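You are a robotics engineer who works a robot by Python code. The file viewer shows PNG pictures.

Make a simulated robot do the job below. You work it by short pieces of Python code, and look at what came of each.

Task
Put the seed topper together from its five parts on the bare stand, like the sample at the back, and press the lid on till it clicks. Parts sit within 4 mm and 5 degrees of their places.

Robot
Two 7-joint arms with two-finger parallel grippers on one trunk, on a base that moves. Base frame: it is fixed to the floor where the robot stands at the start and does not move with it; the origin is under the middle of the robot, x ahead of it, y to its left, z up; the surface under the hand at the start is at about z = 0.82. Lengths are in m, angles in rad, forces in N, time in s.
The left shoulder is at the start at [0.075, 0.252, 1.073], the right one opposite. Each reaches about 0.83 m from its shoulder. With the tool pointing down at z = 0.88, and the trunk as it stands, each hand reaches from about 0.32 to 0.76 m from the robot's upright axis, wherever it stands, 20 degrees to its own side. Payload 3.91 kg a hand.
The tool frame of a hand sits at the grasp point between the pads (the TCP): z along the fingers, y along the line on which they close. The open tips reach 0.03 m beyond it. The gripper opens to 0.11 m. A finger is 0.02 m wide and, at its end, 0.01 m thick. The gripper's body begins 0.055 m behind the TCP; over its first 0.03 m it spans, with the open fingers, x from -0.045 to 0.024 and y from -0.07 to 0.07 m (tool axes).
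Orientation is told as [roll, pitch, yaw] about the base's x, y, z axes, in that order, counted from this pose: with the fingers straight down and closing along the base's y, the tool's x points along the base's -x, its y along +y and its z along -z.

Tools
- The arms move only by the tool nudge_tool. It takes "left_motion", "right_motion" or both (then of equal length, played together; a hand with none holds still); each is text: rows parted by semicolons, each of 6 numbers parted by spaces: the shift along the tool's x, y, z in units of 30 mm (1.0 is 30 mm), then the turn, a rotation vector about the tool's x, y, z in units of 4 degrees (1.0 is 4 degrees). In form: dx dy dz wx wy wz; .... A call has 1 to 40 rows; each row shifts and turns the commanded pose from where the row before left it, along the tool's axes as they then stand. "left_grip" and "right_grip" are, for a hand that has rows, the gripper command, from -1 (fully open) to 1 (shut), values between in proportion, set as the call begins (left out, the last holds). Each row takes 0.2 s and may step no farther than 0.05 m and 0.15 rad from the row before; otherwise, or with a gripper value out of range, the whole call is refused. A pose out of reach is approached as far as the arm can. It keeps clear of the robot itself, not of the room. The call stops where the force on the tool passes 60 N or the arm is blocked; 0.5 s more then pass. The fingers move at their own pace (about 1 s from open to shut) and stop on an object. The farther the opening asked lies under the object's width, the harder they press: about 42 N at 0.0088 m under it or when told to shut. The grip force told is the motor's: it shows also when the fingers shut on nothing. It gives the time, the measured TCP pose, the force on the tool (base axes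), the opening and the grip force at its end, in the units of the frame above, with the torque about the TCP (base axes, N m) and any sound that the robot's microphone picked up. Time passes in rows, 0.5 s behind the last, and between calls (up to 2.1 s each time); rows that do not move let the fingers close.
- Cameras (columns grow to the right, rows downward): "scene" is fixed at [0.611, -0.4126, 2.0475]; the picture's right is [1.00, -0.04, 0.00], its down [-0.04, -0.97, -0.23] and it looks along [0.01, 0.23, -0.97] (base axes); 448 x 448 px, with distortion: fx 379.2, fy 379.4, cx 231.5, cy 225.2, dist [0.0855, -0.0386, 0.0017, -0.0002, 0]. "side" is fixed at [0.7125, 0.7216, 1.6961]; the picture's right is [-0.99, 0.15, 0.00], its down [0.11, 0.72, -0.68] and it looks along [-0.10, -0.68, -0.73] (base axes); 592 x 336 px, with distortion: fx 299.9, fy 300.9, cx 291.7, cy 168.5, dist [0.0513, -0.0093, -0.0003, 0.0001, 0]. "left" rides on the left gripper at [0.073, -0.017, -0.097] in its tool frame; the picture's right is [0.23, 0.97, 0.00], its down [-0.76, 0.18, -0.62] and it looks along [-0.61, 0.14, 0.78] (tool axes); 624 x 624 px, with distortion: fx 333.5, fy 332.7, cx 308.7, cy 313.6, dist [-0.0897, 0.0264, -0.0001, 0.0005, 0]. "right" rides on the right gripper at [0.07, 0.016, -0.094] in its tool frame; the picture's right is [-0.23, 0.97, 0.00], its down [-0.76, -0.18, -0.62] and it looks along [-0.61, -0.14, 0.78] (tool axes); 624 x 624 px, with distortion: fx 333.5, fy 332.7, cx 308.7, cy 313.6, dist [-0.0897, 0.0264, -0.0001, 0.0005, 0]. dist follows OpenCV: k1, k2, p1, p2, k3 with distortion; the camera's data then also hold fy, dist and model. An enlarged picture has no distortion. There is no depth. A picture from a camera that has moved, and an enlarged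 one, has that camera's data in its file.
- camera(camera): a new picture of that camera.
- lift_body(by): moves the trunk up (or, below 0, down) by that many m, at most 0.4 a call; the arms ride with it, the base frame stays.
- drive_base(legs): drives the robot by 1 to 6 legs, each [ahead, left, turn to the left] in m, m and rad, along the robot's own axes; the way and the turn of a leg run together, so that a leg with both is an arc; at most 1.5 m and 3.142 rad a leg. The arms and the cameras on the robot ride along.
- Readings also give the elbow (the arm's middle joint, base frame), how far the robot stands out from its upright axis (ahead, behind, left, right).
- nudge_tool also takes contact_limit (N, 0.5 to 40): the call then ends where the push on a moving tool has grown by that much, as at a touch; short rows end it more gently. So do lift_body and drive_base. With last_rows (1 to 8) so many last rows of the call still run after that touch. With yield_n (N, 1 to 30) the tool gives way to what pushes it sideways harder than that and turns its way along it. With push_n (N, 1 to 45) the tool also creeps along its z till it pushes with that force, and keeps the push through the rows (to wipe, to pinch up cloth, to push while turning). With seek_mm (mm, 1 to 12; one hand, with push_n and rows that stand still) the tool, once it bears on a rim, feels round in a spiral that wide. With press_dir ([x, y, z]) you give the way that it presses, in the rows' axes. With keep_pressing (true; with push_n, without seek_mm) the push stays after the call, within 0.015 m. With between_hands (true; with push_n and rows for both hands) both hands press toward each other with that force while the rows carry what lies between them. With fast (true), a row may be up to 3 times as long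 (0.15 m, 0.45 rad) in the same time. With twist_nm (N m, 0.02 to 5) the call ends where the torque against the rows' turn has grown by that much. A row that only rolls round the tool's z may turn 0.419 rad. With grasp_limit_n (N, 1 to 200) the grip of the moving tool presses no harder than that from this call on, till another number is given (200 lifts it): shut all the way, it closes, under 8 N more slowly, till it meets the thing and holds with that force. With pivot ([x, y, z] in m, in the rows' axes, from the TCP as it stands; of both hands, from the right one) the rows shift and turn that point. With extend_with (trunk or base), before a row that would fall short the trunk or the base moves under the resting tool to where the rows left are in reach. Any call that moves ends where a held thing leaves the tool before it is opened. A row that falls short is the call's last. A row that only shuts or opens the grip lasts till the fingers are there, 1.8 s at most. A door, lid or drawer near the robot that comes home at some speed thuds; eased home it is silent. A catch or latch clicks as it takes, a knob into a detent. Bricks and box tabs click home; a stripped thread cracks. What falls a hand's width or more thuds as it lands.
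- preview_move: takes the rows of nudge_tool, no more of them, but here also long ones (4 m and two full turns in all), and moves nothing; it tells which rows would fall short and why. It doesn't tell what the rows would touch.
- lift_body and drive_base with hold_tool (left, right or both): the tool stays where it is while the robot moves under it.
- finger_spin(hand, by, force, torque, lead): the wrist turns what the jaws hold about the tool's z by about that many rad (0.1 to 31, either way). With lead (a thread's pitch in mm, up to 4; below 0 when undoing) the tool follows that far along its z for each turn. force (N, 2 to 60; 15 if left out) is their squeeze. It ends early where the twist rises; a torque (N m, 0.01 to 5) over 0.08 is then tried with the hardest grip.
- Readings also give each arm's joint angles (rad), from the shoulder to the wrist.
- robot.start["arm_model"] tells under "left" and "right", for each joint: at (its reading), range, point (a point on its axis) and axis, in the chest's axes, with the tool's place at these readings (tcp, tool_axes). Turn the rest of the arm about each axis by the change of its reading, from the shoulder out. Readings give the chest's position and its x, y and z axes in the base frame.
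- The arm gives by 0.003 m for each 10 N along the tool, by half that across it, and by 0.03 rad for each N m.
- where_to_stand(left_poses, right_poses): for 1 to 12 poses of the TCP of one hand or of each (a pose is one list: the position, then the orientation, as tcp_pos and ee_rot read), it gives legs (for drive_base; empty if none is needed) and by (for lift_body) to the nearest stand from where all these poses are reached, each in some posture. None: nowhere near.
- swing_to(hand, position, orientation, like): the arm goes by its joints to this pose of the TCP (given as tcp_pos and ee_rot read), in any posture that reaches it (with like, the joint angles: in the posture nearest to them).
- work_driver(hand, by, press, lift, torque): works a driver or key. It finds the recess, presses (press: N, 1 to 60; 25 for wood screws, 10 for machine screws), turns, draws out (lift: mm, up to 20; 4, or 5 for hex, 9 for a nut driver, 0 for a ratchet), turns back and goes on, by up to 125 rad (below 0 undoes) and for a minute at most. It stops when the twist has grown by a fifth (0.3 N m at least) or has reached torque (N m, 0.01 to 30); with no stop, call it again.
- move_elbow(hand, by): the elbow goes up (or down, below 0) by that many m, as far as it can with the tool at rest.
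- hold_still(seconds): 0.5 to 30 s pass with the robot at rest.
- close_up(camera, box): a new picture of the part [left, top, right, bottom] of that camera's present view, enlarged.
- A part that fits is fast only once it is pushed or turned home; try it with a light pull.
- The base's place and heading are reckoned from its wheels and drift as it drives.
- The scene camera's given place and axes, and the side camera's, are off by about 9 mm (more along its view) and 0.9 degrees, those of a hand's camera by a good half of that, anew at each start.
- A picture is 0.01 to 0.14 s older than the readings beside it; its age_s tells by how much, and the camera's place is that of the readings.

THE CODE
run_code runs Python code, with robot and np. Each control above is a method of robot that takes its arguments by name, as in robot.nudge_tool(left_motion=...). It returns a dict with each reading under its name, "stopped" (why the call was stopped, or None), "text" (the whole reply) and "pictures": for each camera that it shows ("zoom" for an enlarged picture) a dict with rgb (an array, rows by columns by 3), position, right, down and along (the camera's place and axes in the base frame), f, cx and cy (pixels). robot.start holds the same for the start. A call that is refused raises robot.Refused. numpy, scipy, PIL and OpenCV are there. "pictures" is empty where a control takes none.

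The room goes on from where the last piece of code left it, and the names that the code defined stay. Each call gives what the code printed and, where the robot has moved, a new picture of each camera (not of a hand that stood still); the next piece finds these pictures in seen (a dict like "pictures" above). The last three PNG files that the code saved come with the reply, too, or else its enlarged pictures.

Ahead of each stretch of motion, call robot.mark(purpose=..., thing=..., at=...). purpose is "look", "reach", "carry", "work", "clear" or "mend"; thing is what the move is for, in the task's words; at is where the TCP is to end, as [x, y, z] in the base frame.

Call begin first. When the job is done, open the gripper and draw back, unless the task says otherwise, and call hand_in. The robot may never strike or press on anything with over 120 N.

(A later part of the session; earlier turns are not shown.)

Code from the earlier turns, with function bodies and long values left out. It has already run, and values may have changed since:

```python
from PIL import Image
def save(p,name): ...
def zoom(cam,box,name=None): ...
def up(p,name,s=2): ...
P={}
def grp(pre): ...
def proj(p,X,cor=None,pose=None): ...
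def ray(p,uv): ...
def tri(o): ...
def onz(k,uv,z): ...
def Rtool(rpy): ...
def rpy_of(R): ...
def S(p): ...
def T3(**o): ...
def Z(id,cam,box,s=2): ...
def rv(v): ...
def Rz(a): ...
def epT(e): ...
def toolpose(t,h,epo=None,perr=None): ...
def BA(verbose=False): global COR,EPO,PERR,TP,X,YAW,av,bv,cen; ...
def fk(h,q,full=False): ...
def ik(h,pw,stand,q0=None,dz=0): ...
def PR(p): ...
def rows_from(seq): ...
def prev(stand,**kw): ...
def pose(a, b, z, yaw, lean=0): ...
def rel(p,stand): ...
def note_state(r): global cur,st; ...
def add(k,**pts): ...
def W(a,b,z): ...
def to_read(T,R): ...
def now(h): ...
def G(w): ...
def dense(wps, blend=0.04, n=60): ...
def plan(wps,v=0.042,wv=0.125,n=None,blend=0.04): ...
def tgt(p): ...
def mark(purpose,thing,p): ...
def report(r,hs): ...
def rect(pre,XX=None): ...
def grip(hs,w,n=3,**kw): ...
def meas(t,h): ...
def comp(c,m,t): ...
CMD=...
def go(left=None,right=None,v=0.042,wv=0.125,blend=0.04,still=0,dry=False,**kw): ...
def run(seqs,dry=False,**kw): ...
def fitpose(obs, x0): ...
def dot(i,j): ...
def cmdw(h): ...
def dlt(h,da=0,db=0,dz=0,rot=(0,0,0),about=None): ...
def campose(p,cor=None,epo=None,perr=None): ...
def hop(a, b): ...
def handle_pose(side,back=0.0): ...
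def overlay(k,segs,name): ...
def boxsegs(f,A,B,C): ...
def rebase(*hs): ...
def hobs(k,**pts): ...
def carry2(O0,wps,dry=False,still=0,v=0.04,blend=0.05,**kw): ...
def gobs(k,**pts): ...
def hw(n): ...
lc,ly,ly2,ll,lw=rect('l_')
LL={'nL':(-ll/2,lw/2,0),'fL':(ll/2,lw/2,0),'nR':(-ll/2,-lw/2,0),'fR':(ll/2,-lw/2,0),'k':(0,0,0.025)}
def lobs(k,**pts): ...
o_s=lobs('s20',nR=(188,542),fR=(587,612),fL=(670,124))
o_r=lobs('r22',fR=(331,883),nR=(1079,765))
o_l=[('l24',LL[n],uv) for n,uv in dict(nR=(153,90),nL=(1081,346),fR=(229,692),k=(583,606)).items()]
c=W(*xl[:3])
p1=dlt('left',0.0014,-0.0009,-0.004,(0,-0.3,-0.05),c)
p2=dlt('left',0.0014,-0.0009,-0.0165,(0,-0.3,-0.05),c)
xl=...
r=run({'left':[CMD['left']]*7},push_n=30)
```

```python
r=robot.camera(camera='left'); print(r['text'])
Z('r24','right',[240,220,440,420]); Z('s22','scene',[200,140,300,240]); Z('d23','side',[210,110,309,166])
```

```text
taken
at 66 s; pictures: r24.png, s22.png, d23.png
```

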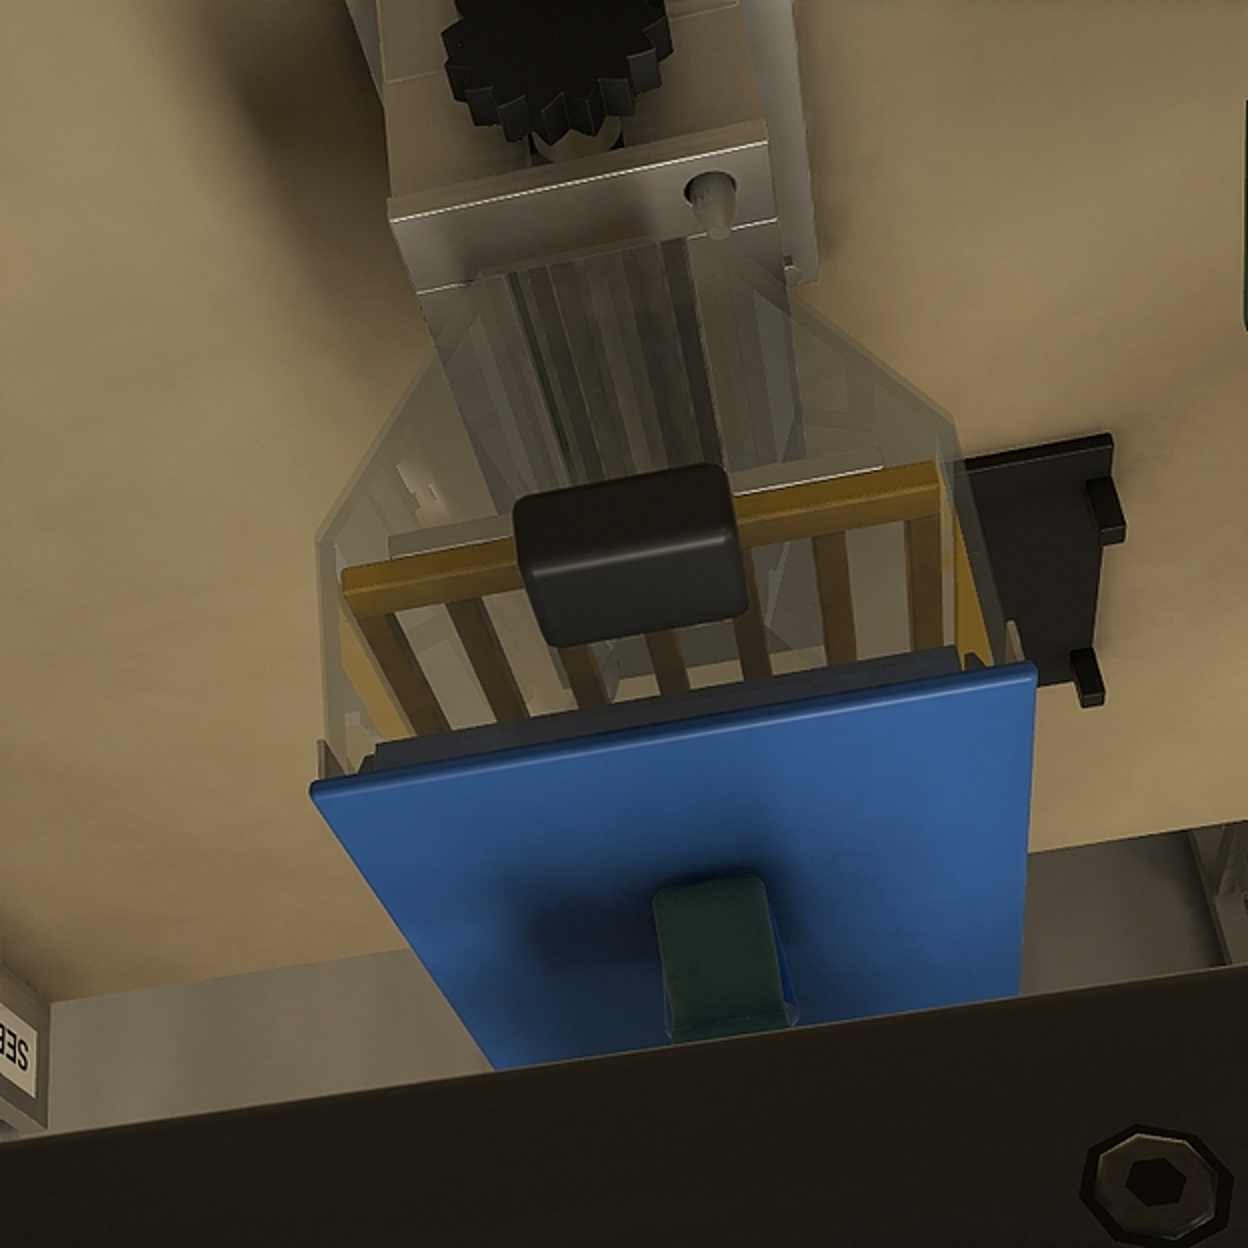

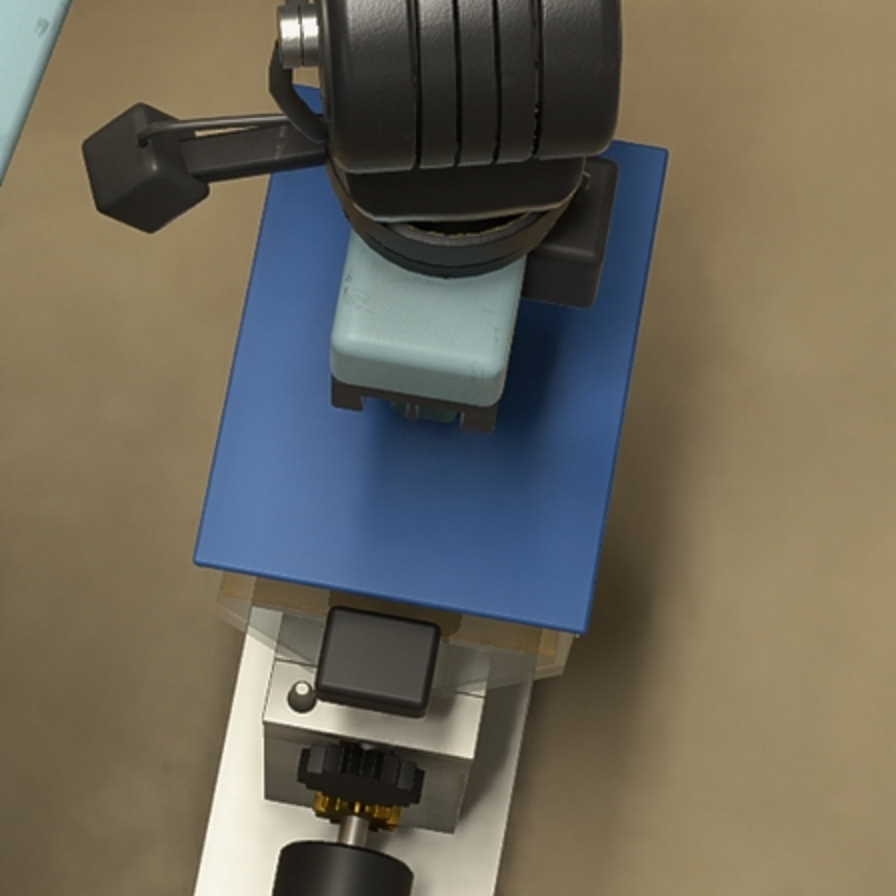

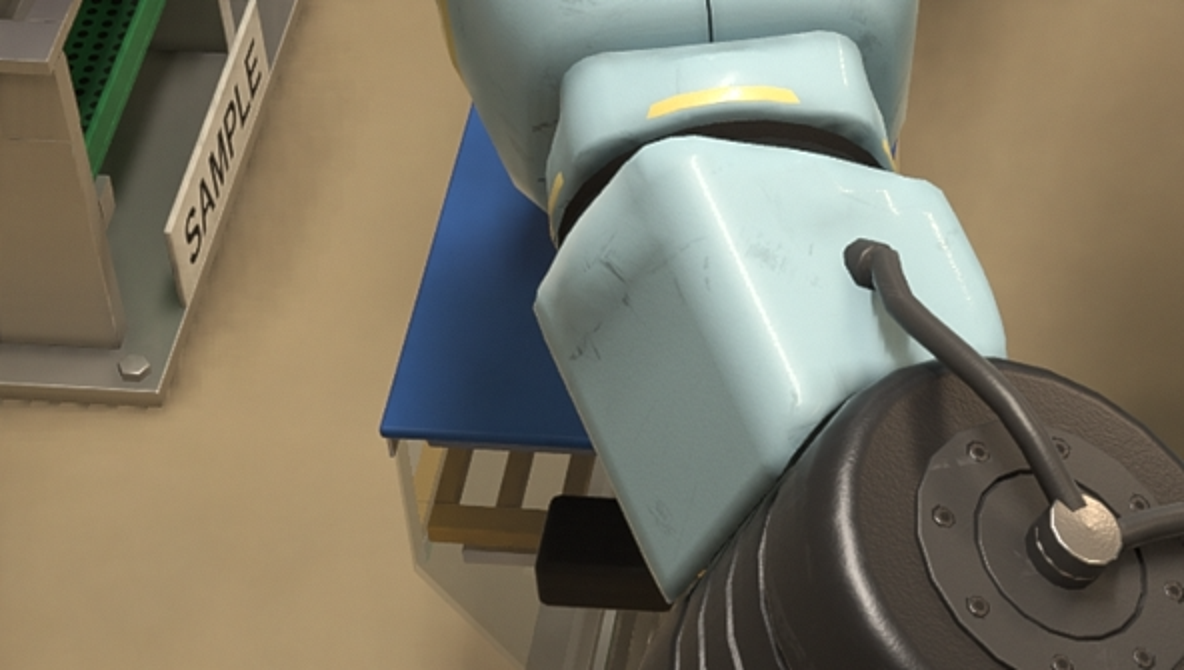

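```python
mark('work','lid (light pull to check that it holds)',dlt('left',0,0,0.001))
def rise(d,n=2):
    T,R=CMD['left']; seq=[(T+np.array([0,0,d*i/n]),R) for i in range(n+1)]
    r=run({'left':seq+[seq[-1]]*2}); print(r.get('left_mean force')); return r
r=rise(0.001,1)
F=r.get('left_mean force',r['left_wrist_force'])[2]
if F>-2.5:
    r=rise((F+3.5)*0.0003,3)
Z('r25','right',[240,220,440,420]); Z('d24','side',[210,135,309,191])
```

```text
3 rows; every row is in reach
stopped: None clock 67.1
left S [-0.0004 -0.0004  1.1009] rpy [-0.17 -0.69  0.28] F [2.9, 3.9, 26.4] M [0.04, 0.0, -0.08] w 0.0243 gf 41.5 q [2.56, 0.639, -1.44, 1.859, -1.121, 1.826, -1.829] elbow [-0.1058  0.2792  1.198 ]
["left joints allow a turn about the tool's z of: [1.222, -4.887]"]
left err a,b,z mm [ 0.1  0.  -1. ]
[2.45, 3.92, 26.42]
5 rows; every row is in reach
stopped: None clock 68.2
left S [-0.0004 -0.0004  1.1009] rpy [-0.06 -0.52  0.17] F [0.8, 3.3, 5.8] M [-0.07, -0.09, -0.03] w 0.0243 gf 42.5 q [2.559, 0.637, -1.436, 1.857, -1.115, 1.829, -1.827] elbow [-0.1094  0.2765  1.1947]
["left joints allow a turn about the tool's z of: [1.222, -4.887]"]
left err a,b,z mm [  0.1   0.  -10. ]
[0.19, 3.17, 6.1]
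at 68 s; pictures: scene, side, r25.png, d24.png
```

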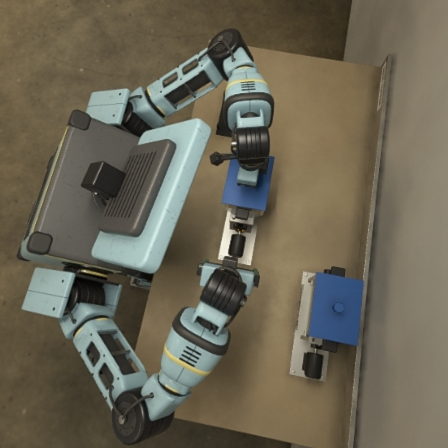

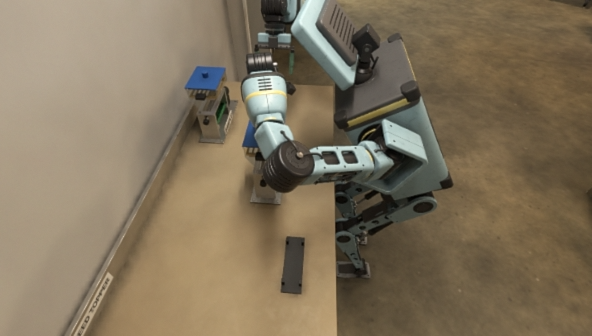

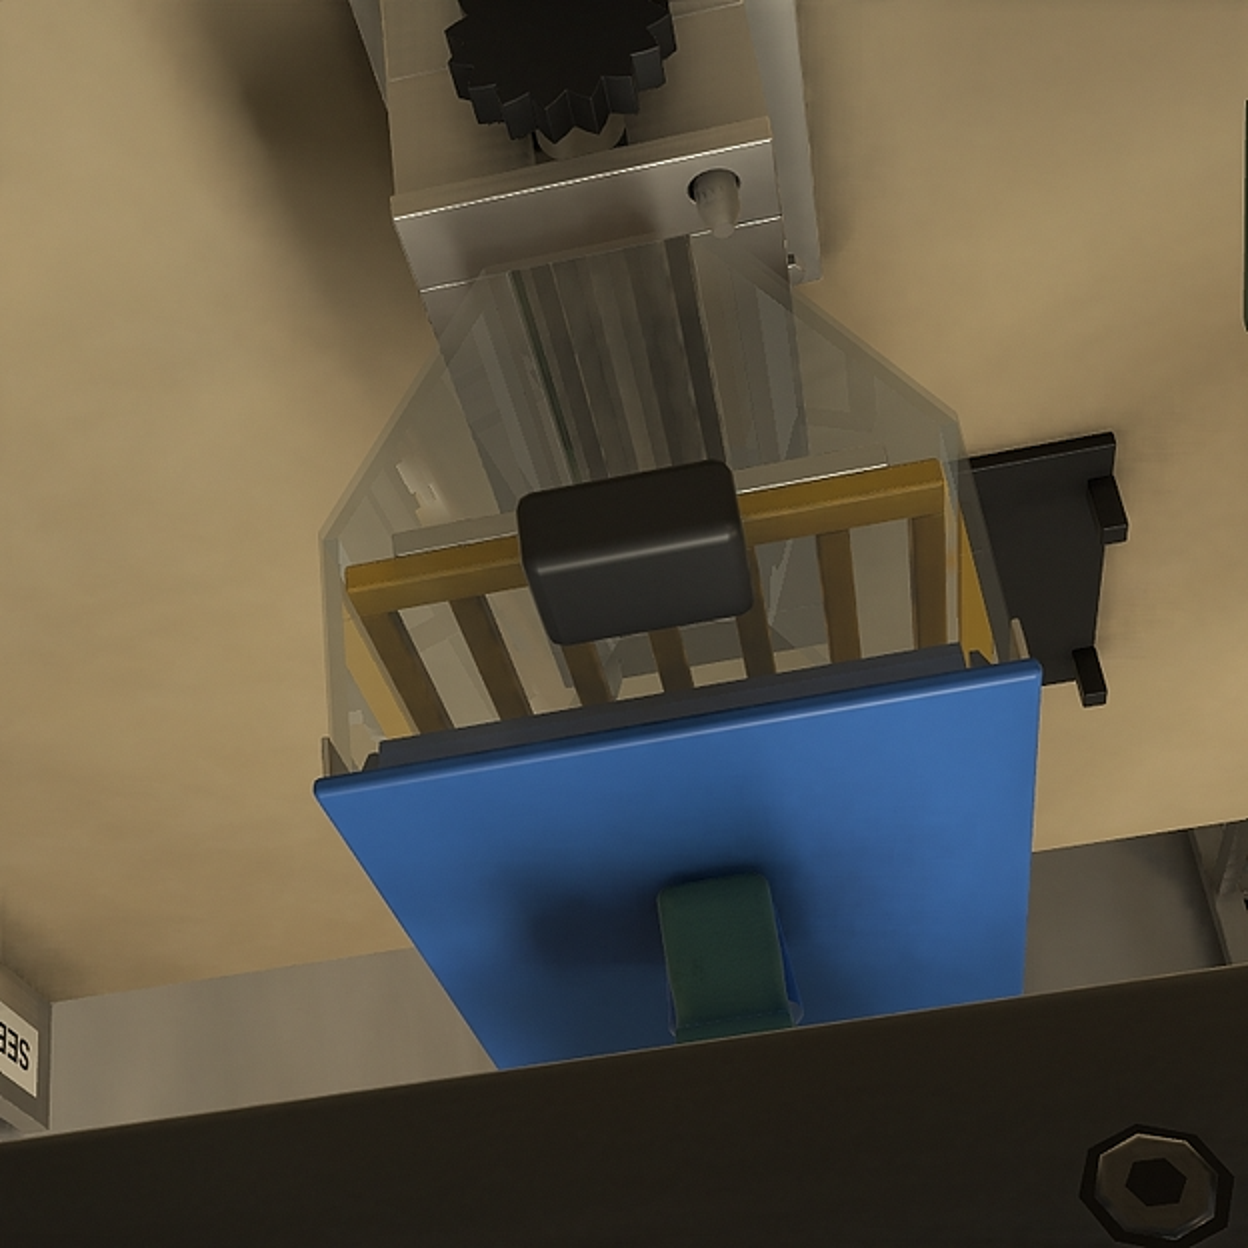

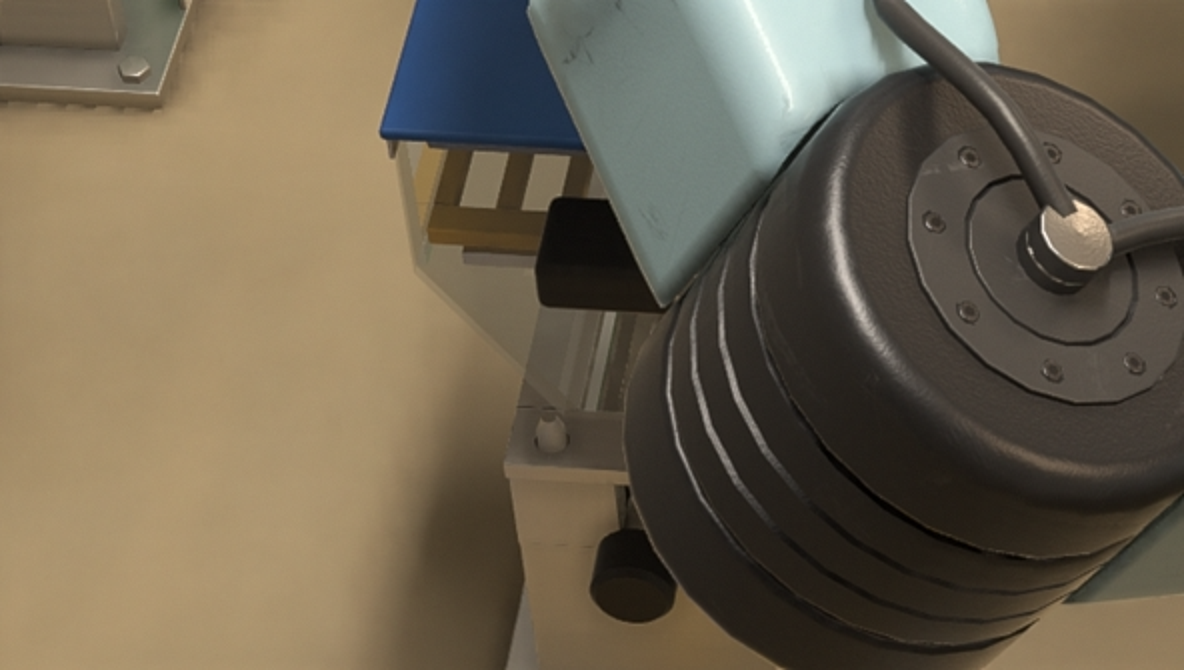

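```python
r=rise(0.0044,2)
Z('r26','right',[240,220,440,420]); Z('d25','side',[210,135,309,191])
```

```text
4 rows; every row is in reach
stopped: None clock 69.2
left S [-0.0001 -0.0006  1.1011] rpy [-0.   -0.34  0.17] F [-0.5, 2.3, -3.6] M [-0.07, 0.01, -0.03] w 0.0243 gf 41.5 q [2.559, 0.635, -1.436, 1.854, -1.114, 1.833, -1.827] elbow [-0.1032  0.2747  1.1984]
["left joints allow a turn about the tool's z of: [1.222, -4.887]"]
left err a,b,z mm [  0.5  -0.2 -14.2]
[-0.02, 2.32, -2.86]
at 69 s; pictures: scene, side, r26.png, d25.png
```

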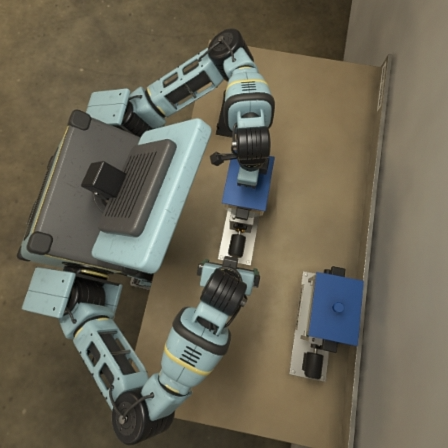

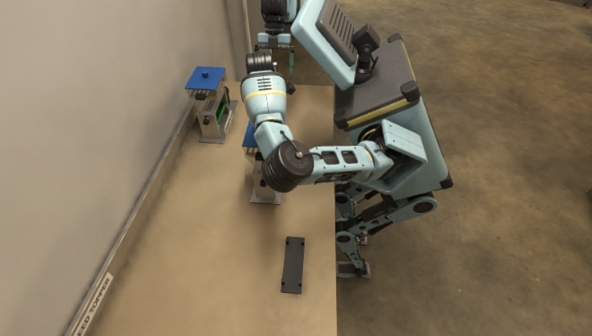

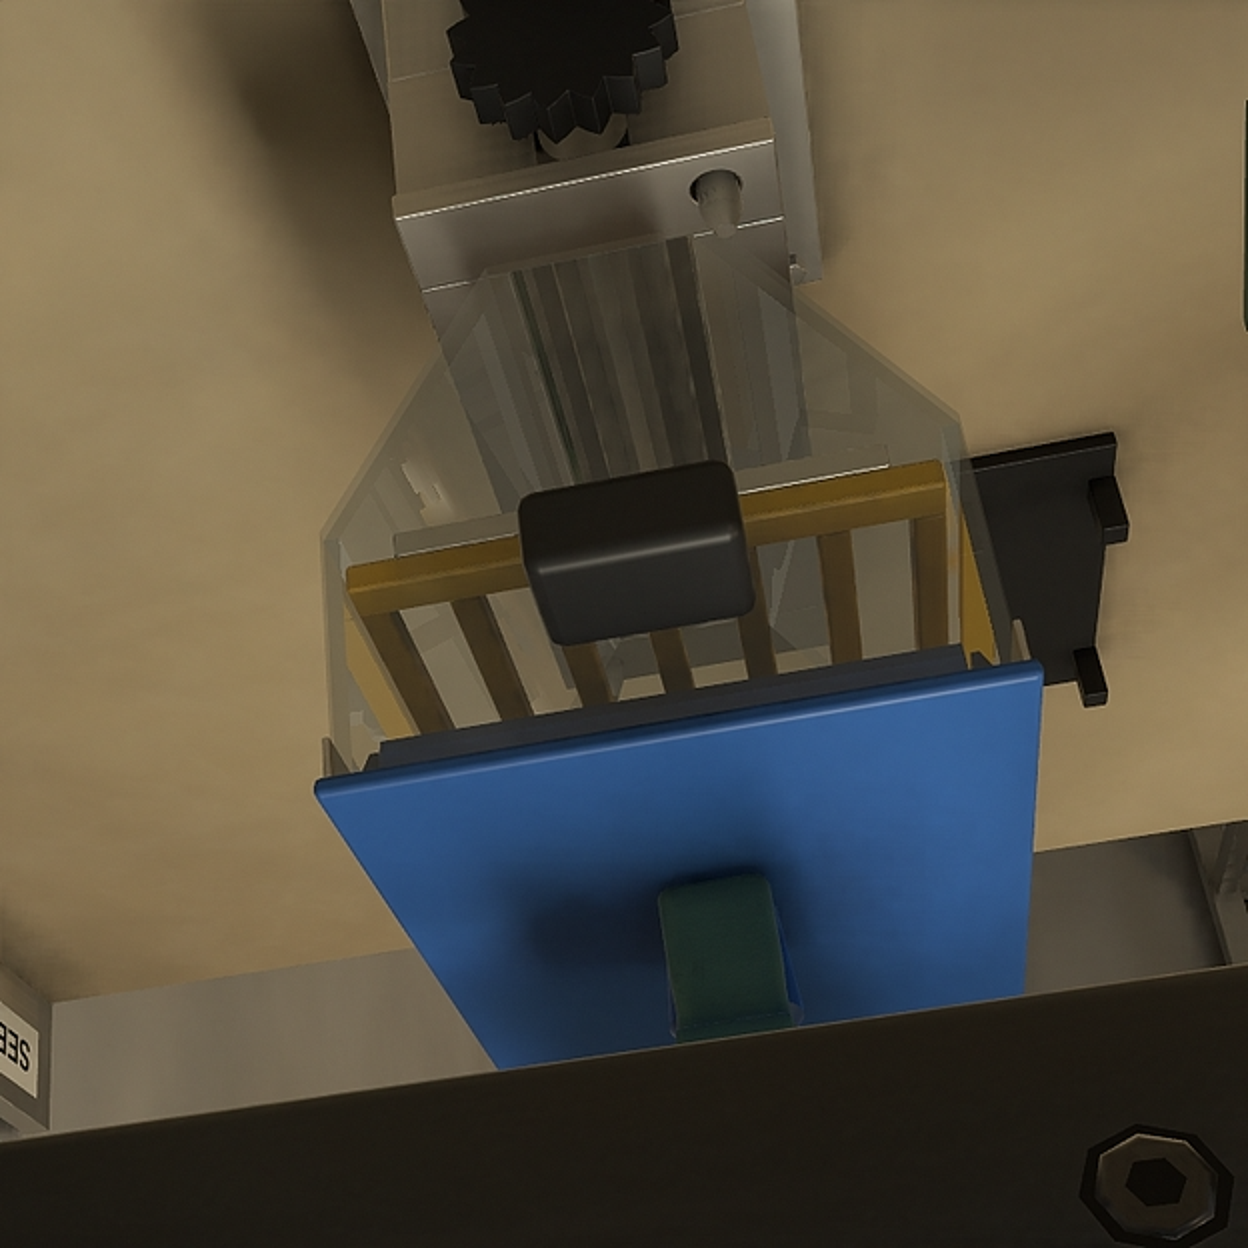

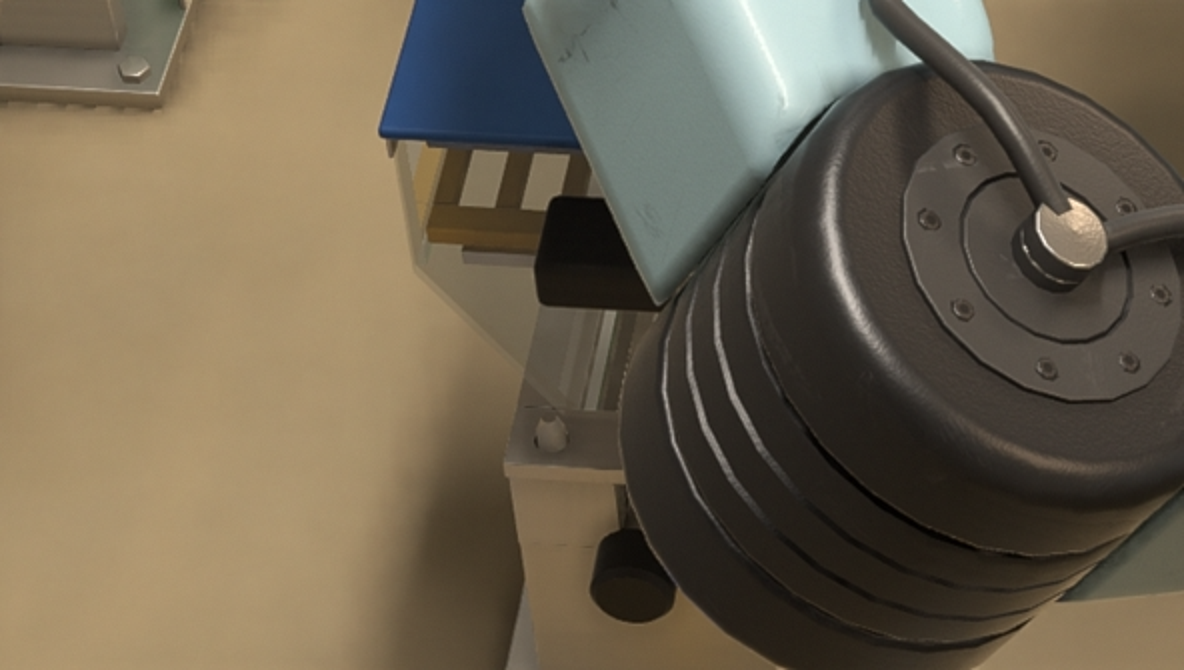

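```python
CMD['left']=(now('left')[0]+np.array([0,0,0.001]),CMD['left'][1])
pe=pose(0.0,0.20,1.15,0); pe[3]=float(np.radians(-10))
sl=plan([CMD['left'],tgt(pose(0,0,1.16,0)),tgt(pe)],blend=0.03)
mark('clear','lid',pe)
r=run({'left':[sl[0]]*2+sl},left_grip=-1)
Z('r27','right',[220,190,460,430]); Z('s23','scene',[195,135,315,255]); Z('d26','side',[140,58,400,210])
```

```text
10 rows; every row is in reach
stopped: None clock 72.5
left S [-0.0007  0.1993  1.147 ] rpy [-9.85  0.    0.11] F [0.1, 0.0, 0.0] M [0.03, 0.04, 0.0] w 0.11 gf 0.1 q [2.611, 1.1, -1.386, 1.719, -1.073, 2.012, -2.321] elbow [-0.2089  0.3881  1.1645]
["left joints allow a turn about the tool's z of: [0.698, -5.411]"]
left err a,b,z mm [-0.7 -0.7 -3. ]
at 73 s; pictures: scene, left, side, r27.png, s23.png, d26.png
```

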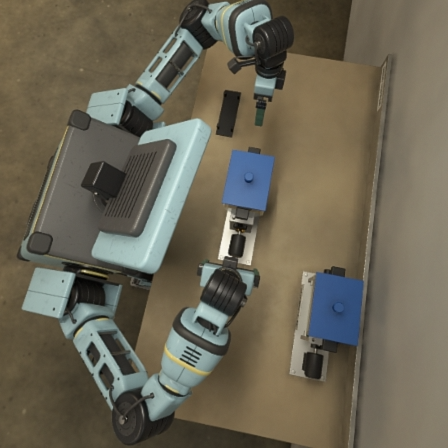

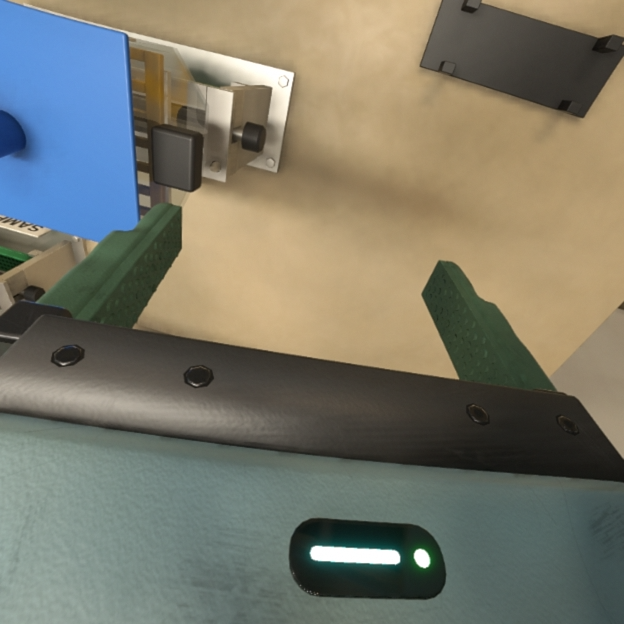

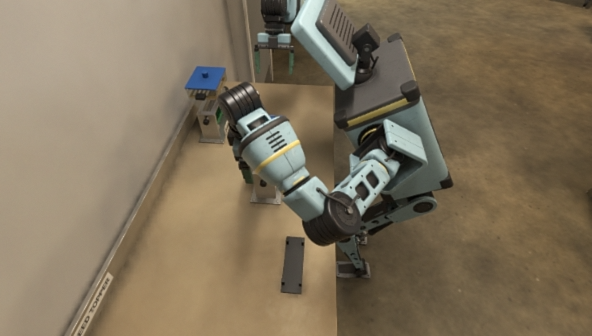

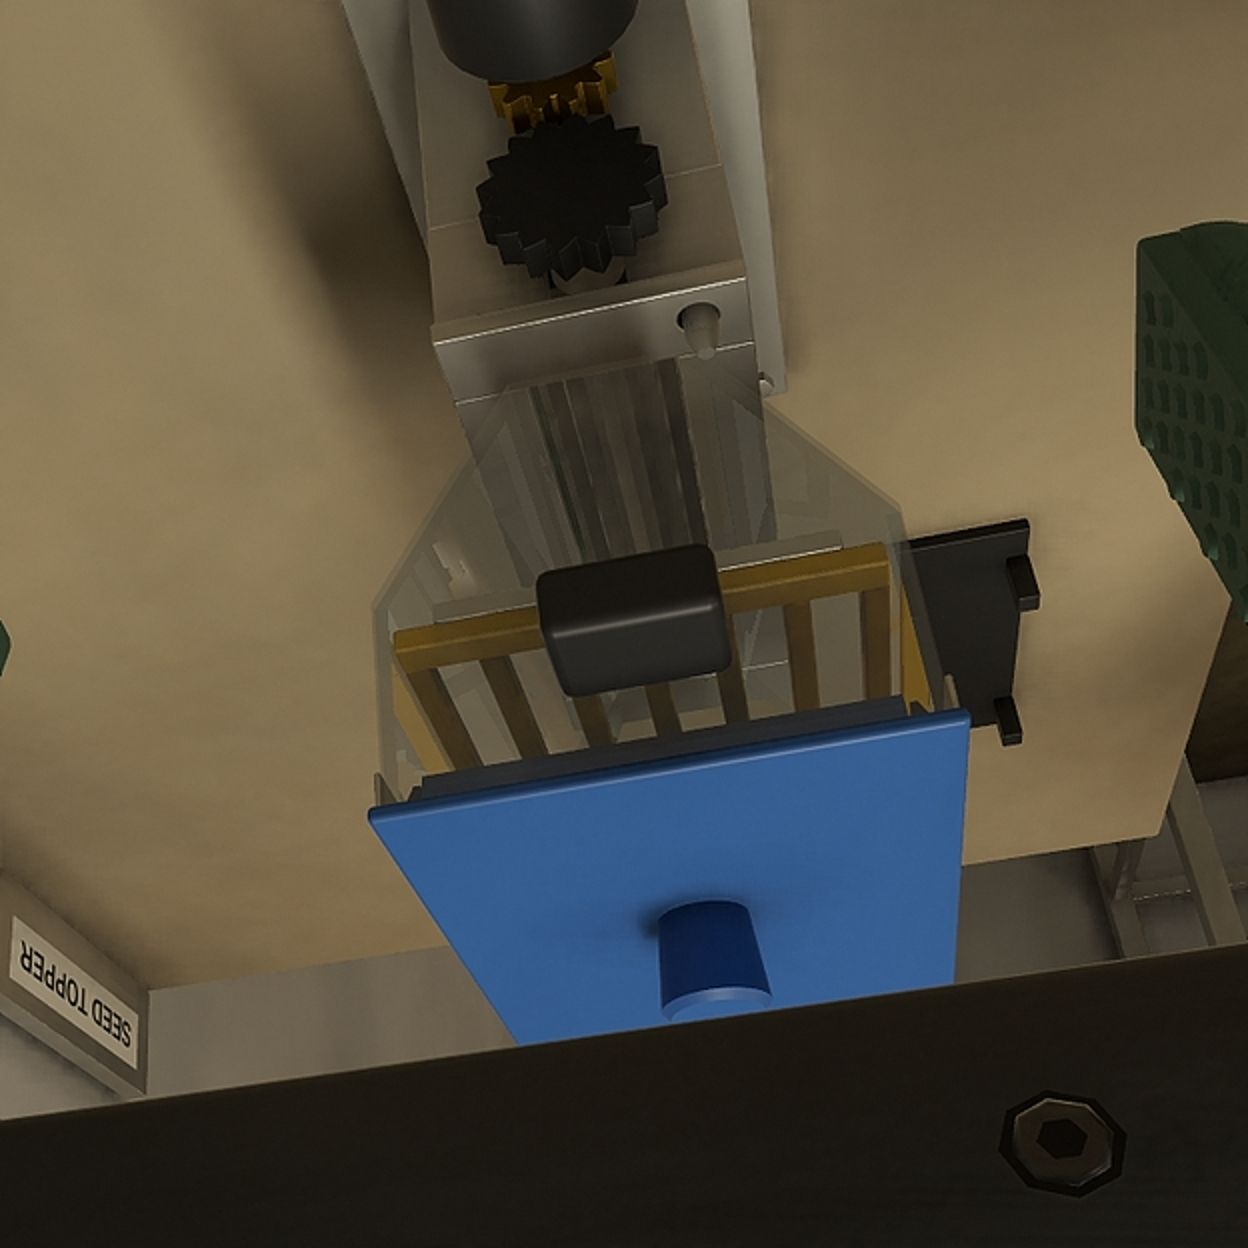

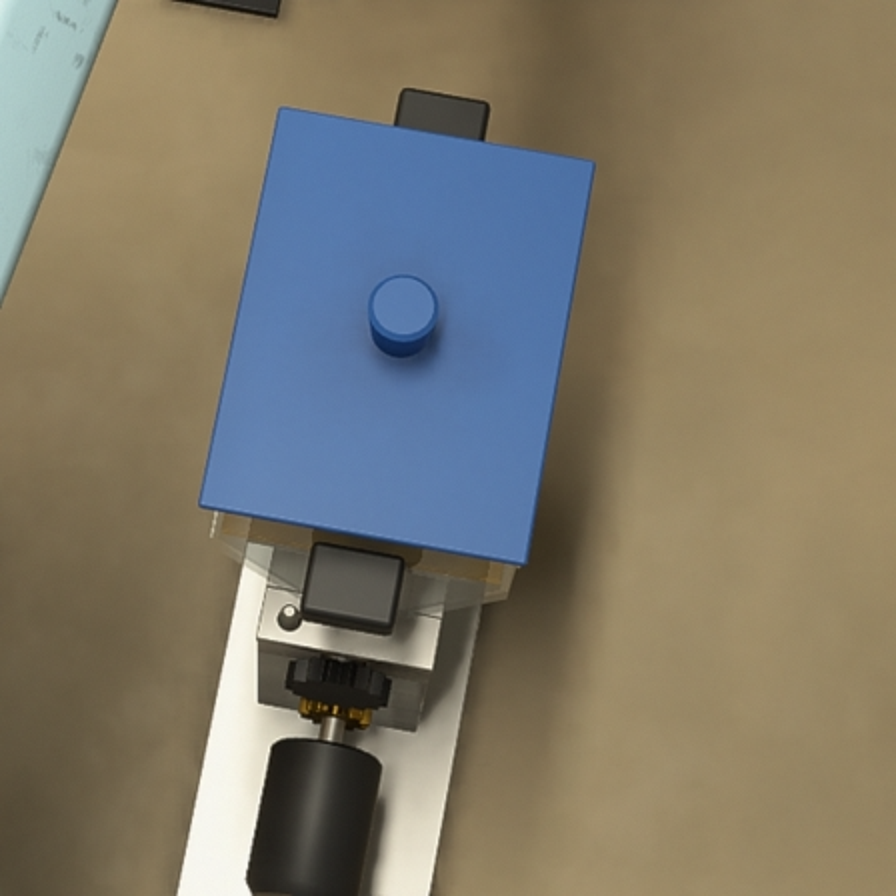

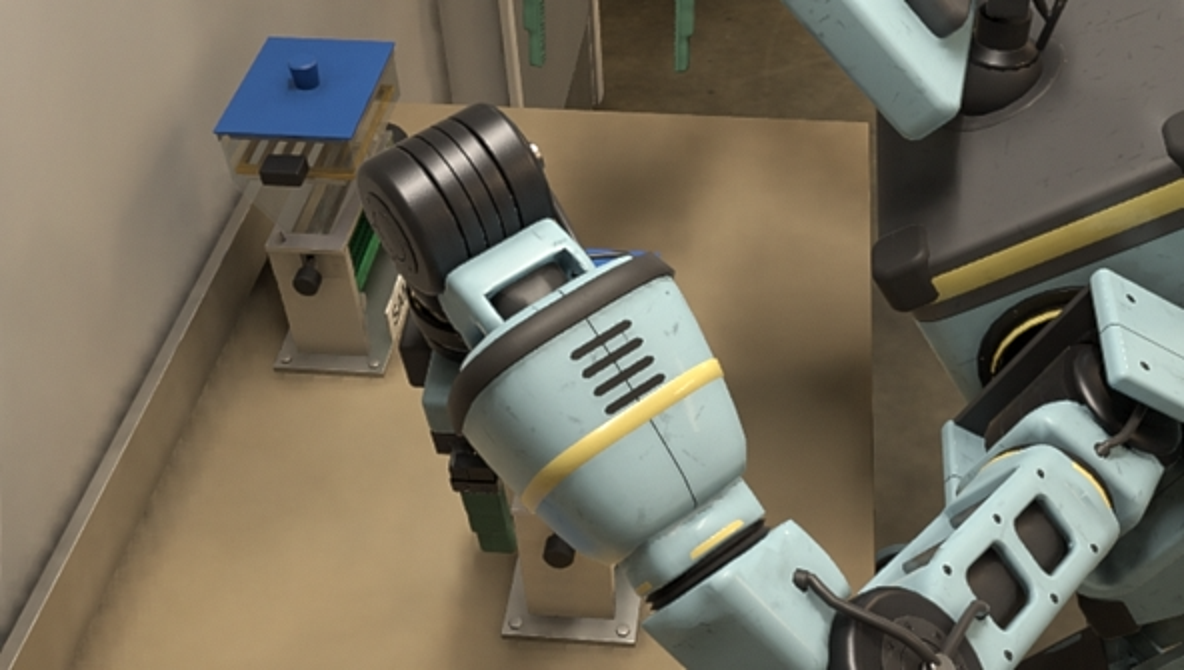

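```python
print('lid'); fitpose(lobs('s23',nR=(199,504),fR=(527,562),fL=(595,161),nL=(280,107),k=(403,305))+lobs('r27',fR=(368,822),nR=(971,720)),(0,0,1.068))
print('sample lid',rect('Sl_')[0])
print('hopper flange',T3(s23=(256,636),r27=(745,280)),T3(s23=(433,669),r27=(434,345)))
print('gear face',T3(s23=(337,691),r27=(571,185)))
Z('l25','left',[100,20,320,240]);
print('sample roller knob',S(onz('d5',(485,369),0.929))-np.array([0.2799,-0.3003,0]),'ours',S(onz('d18',(516,418),0.929)))
```

```text
lid
Traceback (most recent call last):
  File "code68", line 2, in <module>
    print('lid'); fitpose(lobs('s23',nR=(199,504),fR=(527,562),fL=(595,161),nL=(280,107),k=(403,305))+lobs('r27',fR=(368,822),nR=(971,720)),(0,0,1.068))
                          ~~~~^^^^^^^^^^^^^^^^^^^^^^^^^^^^^^^^^^^^^^^^^^^^^^^^^^^^^^^^^^^^^^^^^^^^^^^
TypeError: lobs() got multiple values for argument 'k'
at 73 s; pictures: none, as the robot has not moved
```

```python
print('lid'); fitpose(lobs('s23',nR=(199,504),fR=(527,562),fL=(595,161),nL=(280,107))+[('s23',LL['k'],(403,305))]+lobs('r27',fR=(368,822),nR=(971,720)),(0,0,1.068))
print('sample lid',rect('Sl_')[0])
print('hopper flange',T3(s23=(256,636),r27=(745,280)),T3(s23=(433,669),r27=(434,345)))
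print('gear face',T3(s23=(337,691),r27=(571,185)))
Z('l25','left',[100,20,320,240]);
print('sample roller knob',S(onz('d5',(485,369),0.929))-np.array([0.2799,-0.3003,0]),'ours',S(onz('d18',(516,418),0.929)))
```

```text
lid
fit [ 0.0003 -0.0002  1.0675] [-0.64  0.06  0.21] res [ 0.1 -0.  -0.5  0.7 -0.3  0.4 -0.5 -0.4  0.8 -0.8 -0.   0.3 -0.1 -0.3]
sample lid [ 0.2799 -0.3003  1.0679]
hopper flange (array([-0.0354, -0.0983,  0.9614]), [[0.7, 0.1], [1.3, -0.2]]) (array([ 0.036 , -0.0982,  0.9609]), [[-0.8, -0.3], [-1.5, 0.0]])
gear face (array([-0.0006, -0.1066,  0.9296]), [[-0.8, -0.2], [-1.5, 0.2]])
sample roller knob [0.0005 0.1115 0.929 ] ours [-0.0012  0.1159  0.929 ]
at 73 s; pictures: l25.png
```

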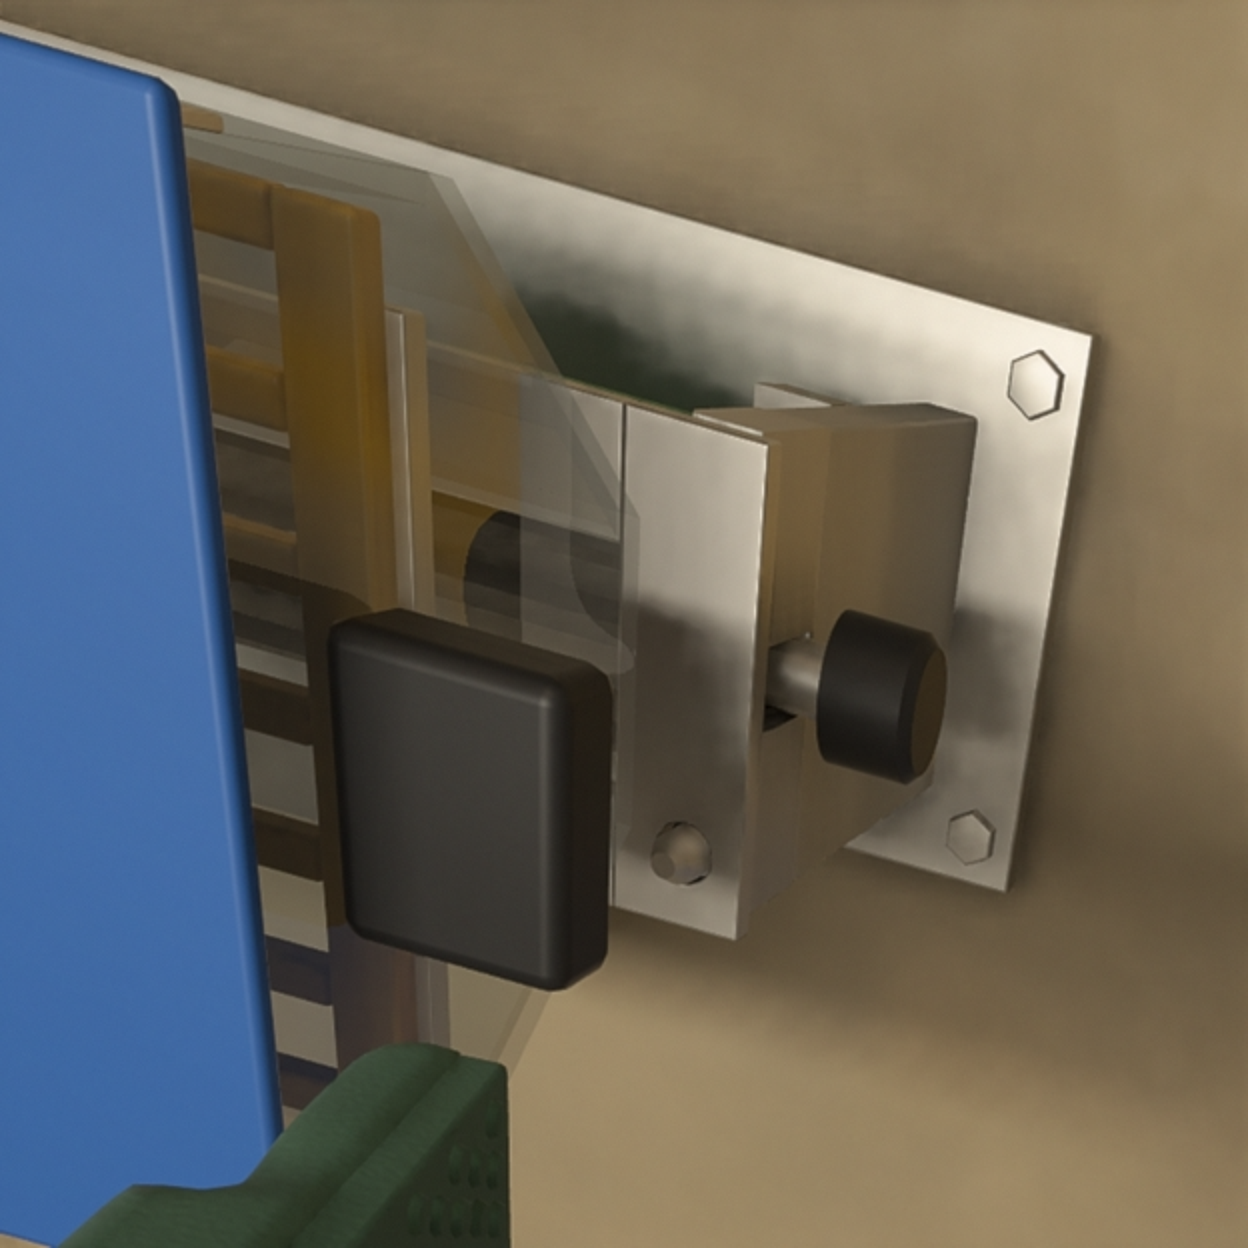

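```python
print('flute L end teeth',[S(onz('d18',uv,0.9488)) for uv in((534,280),(513,281))],'nominal 0.0806')
def circ(a,b,z,r,n=40):
    t=np.linspace(0,2*np.pi,n+1); p=[W(a+r*np.cos(u),b,z+r*np.sin(u)) for u in t]; return list(zip(p[:-1],p[1:]))
def knob(a,b,z): return circ(a,b+0.1003,z,0.013)+circ(a,b+0.112,z,0.013)+circ(a,b+0.114,z,0.010)
overlay('d6',knob(-0.1202,0.3301,0.844),'o1.png'); overlay('d18',knob(0,0,0.929),'o2.png'); overlay('d5',knob(0.2799,-0.3003,0.929),'o3.png'); overlay('l25',knob(0,0,0.929),'o4.png')
ims=[Image.open(n).crop((x-100,y-100,x+100,y+100)).resize((600,600),Image.BICUBIC) for n,x,y in(('o1.png',552,590),('o2.png',516,395),('o3.png',488,355),('o4.png',880,695))]
M=Image.new('RGB',(1200,1200))
for i,im in enumerate(ims): M.paste(im,(600*(i%2),600*(i//2)))
M.save('cmp.png'); print(proj(P['l25'],X['b_nL'])-(1033,385),proj(P['l25'],X['pinL'])-(665,862))
```

```text
flute L end teeth [array([-0.0027,  0.0817,  0.9488]), array([0.0031, 0.0826, 0.9488])] nominal 0.0806
[0.8225 6.1596] [-2.0554 11.7794]
at 73 s; pictures: o3.png, o4.png, cmp.png
```

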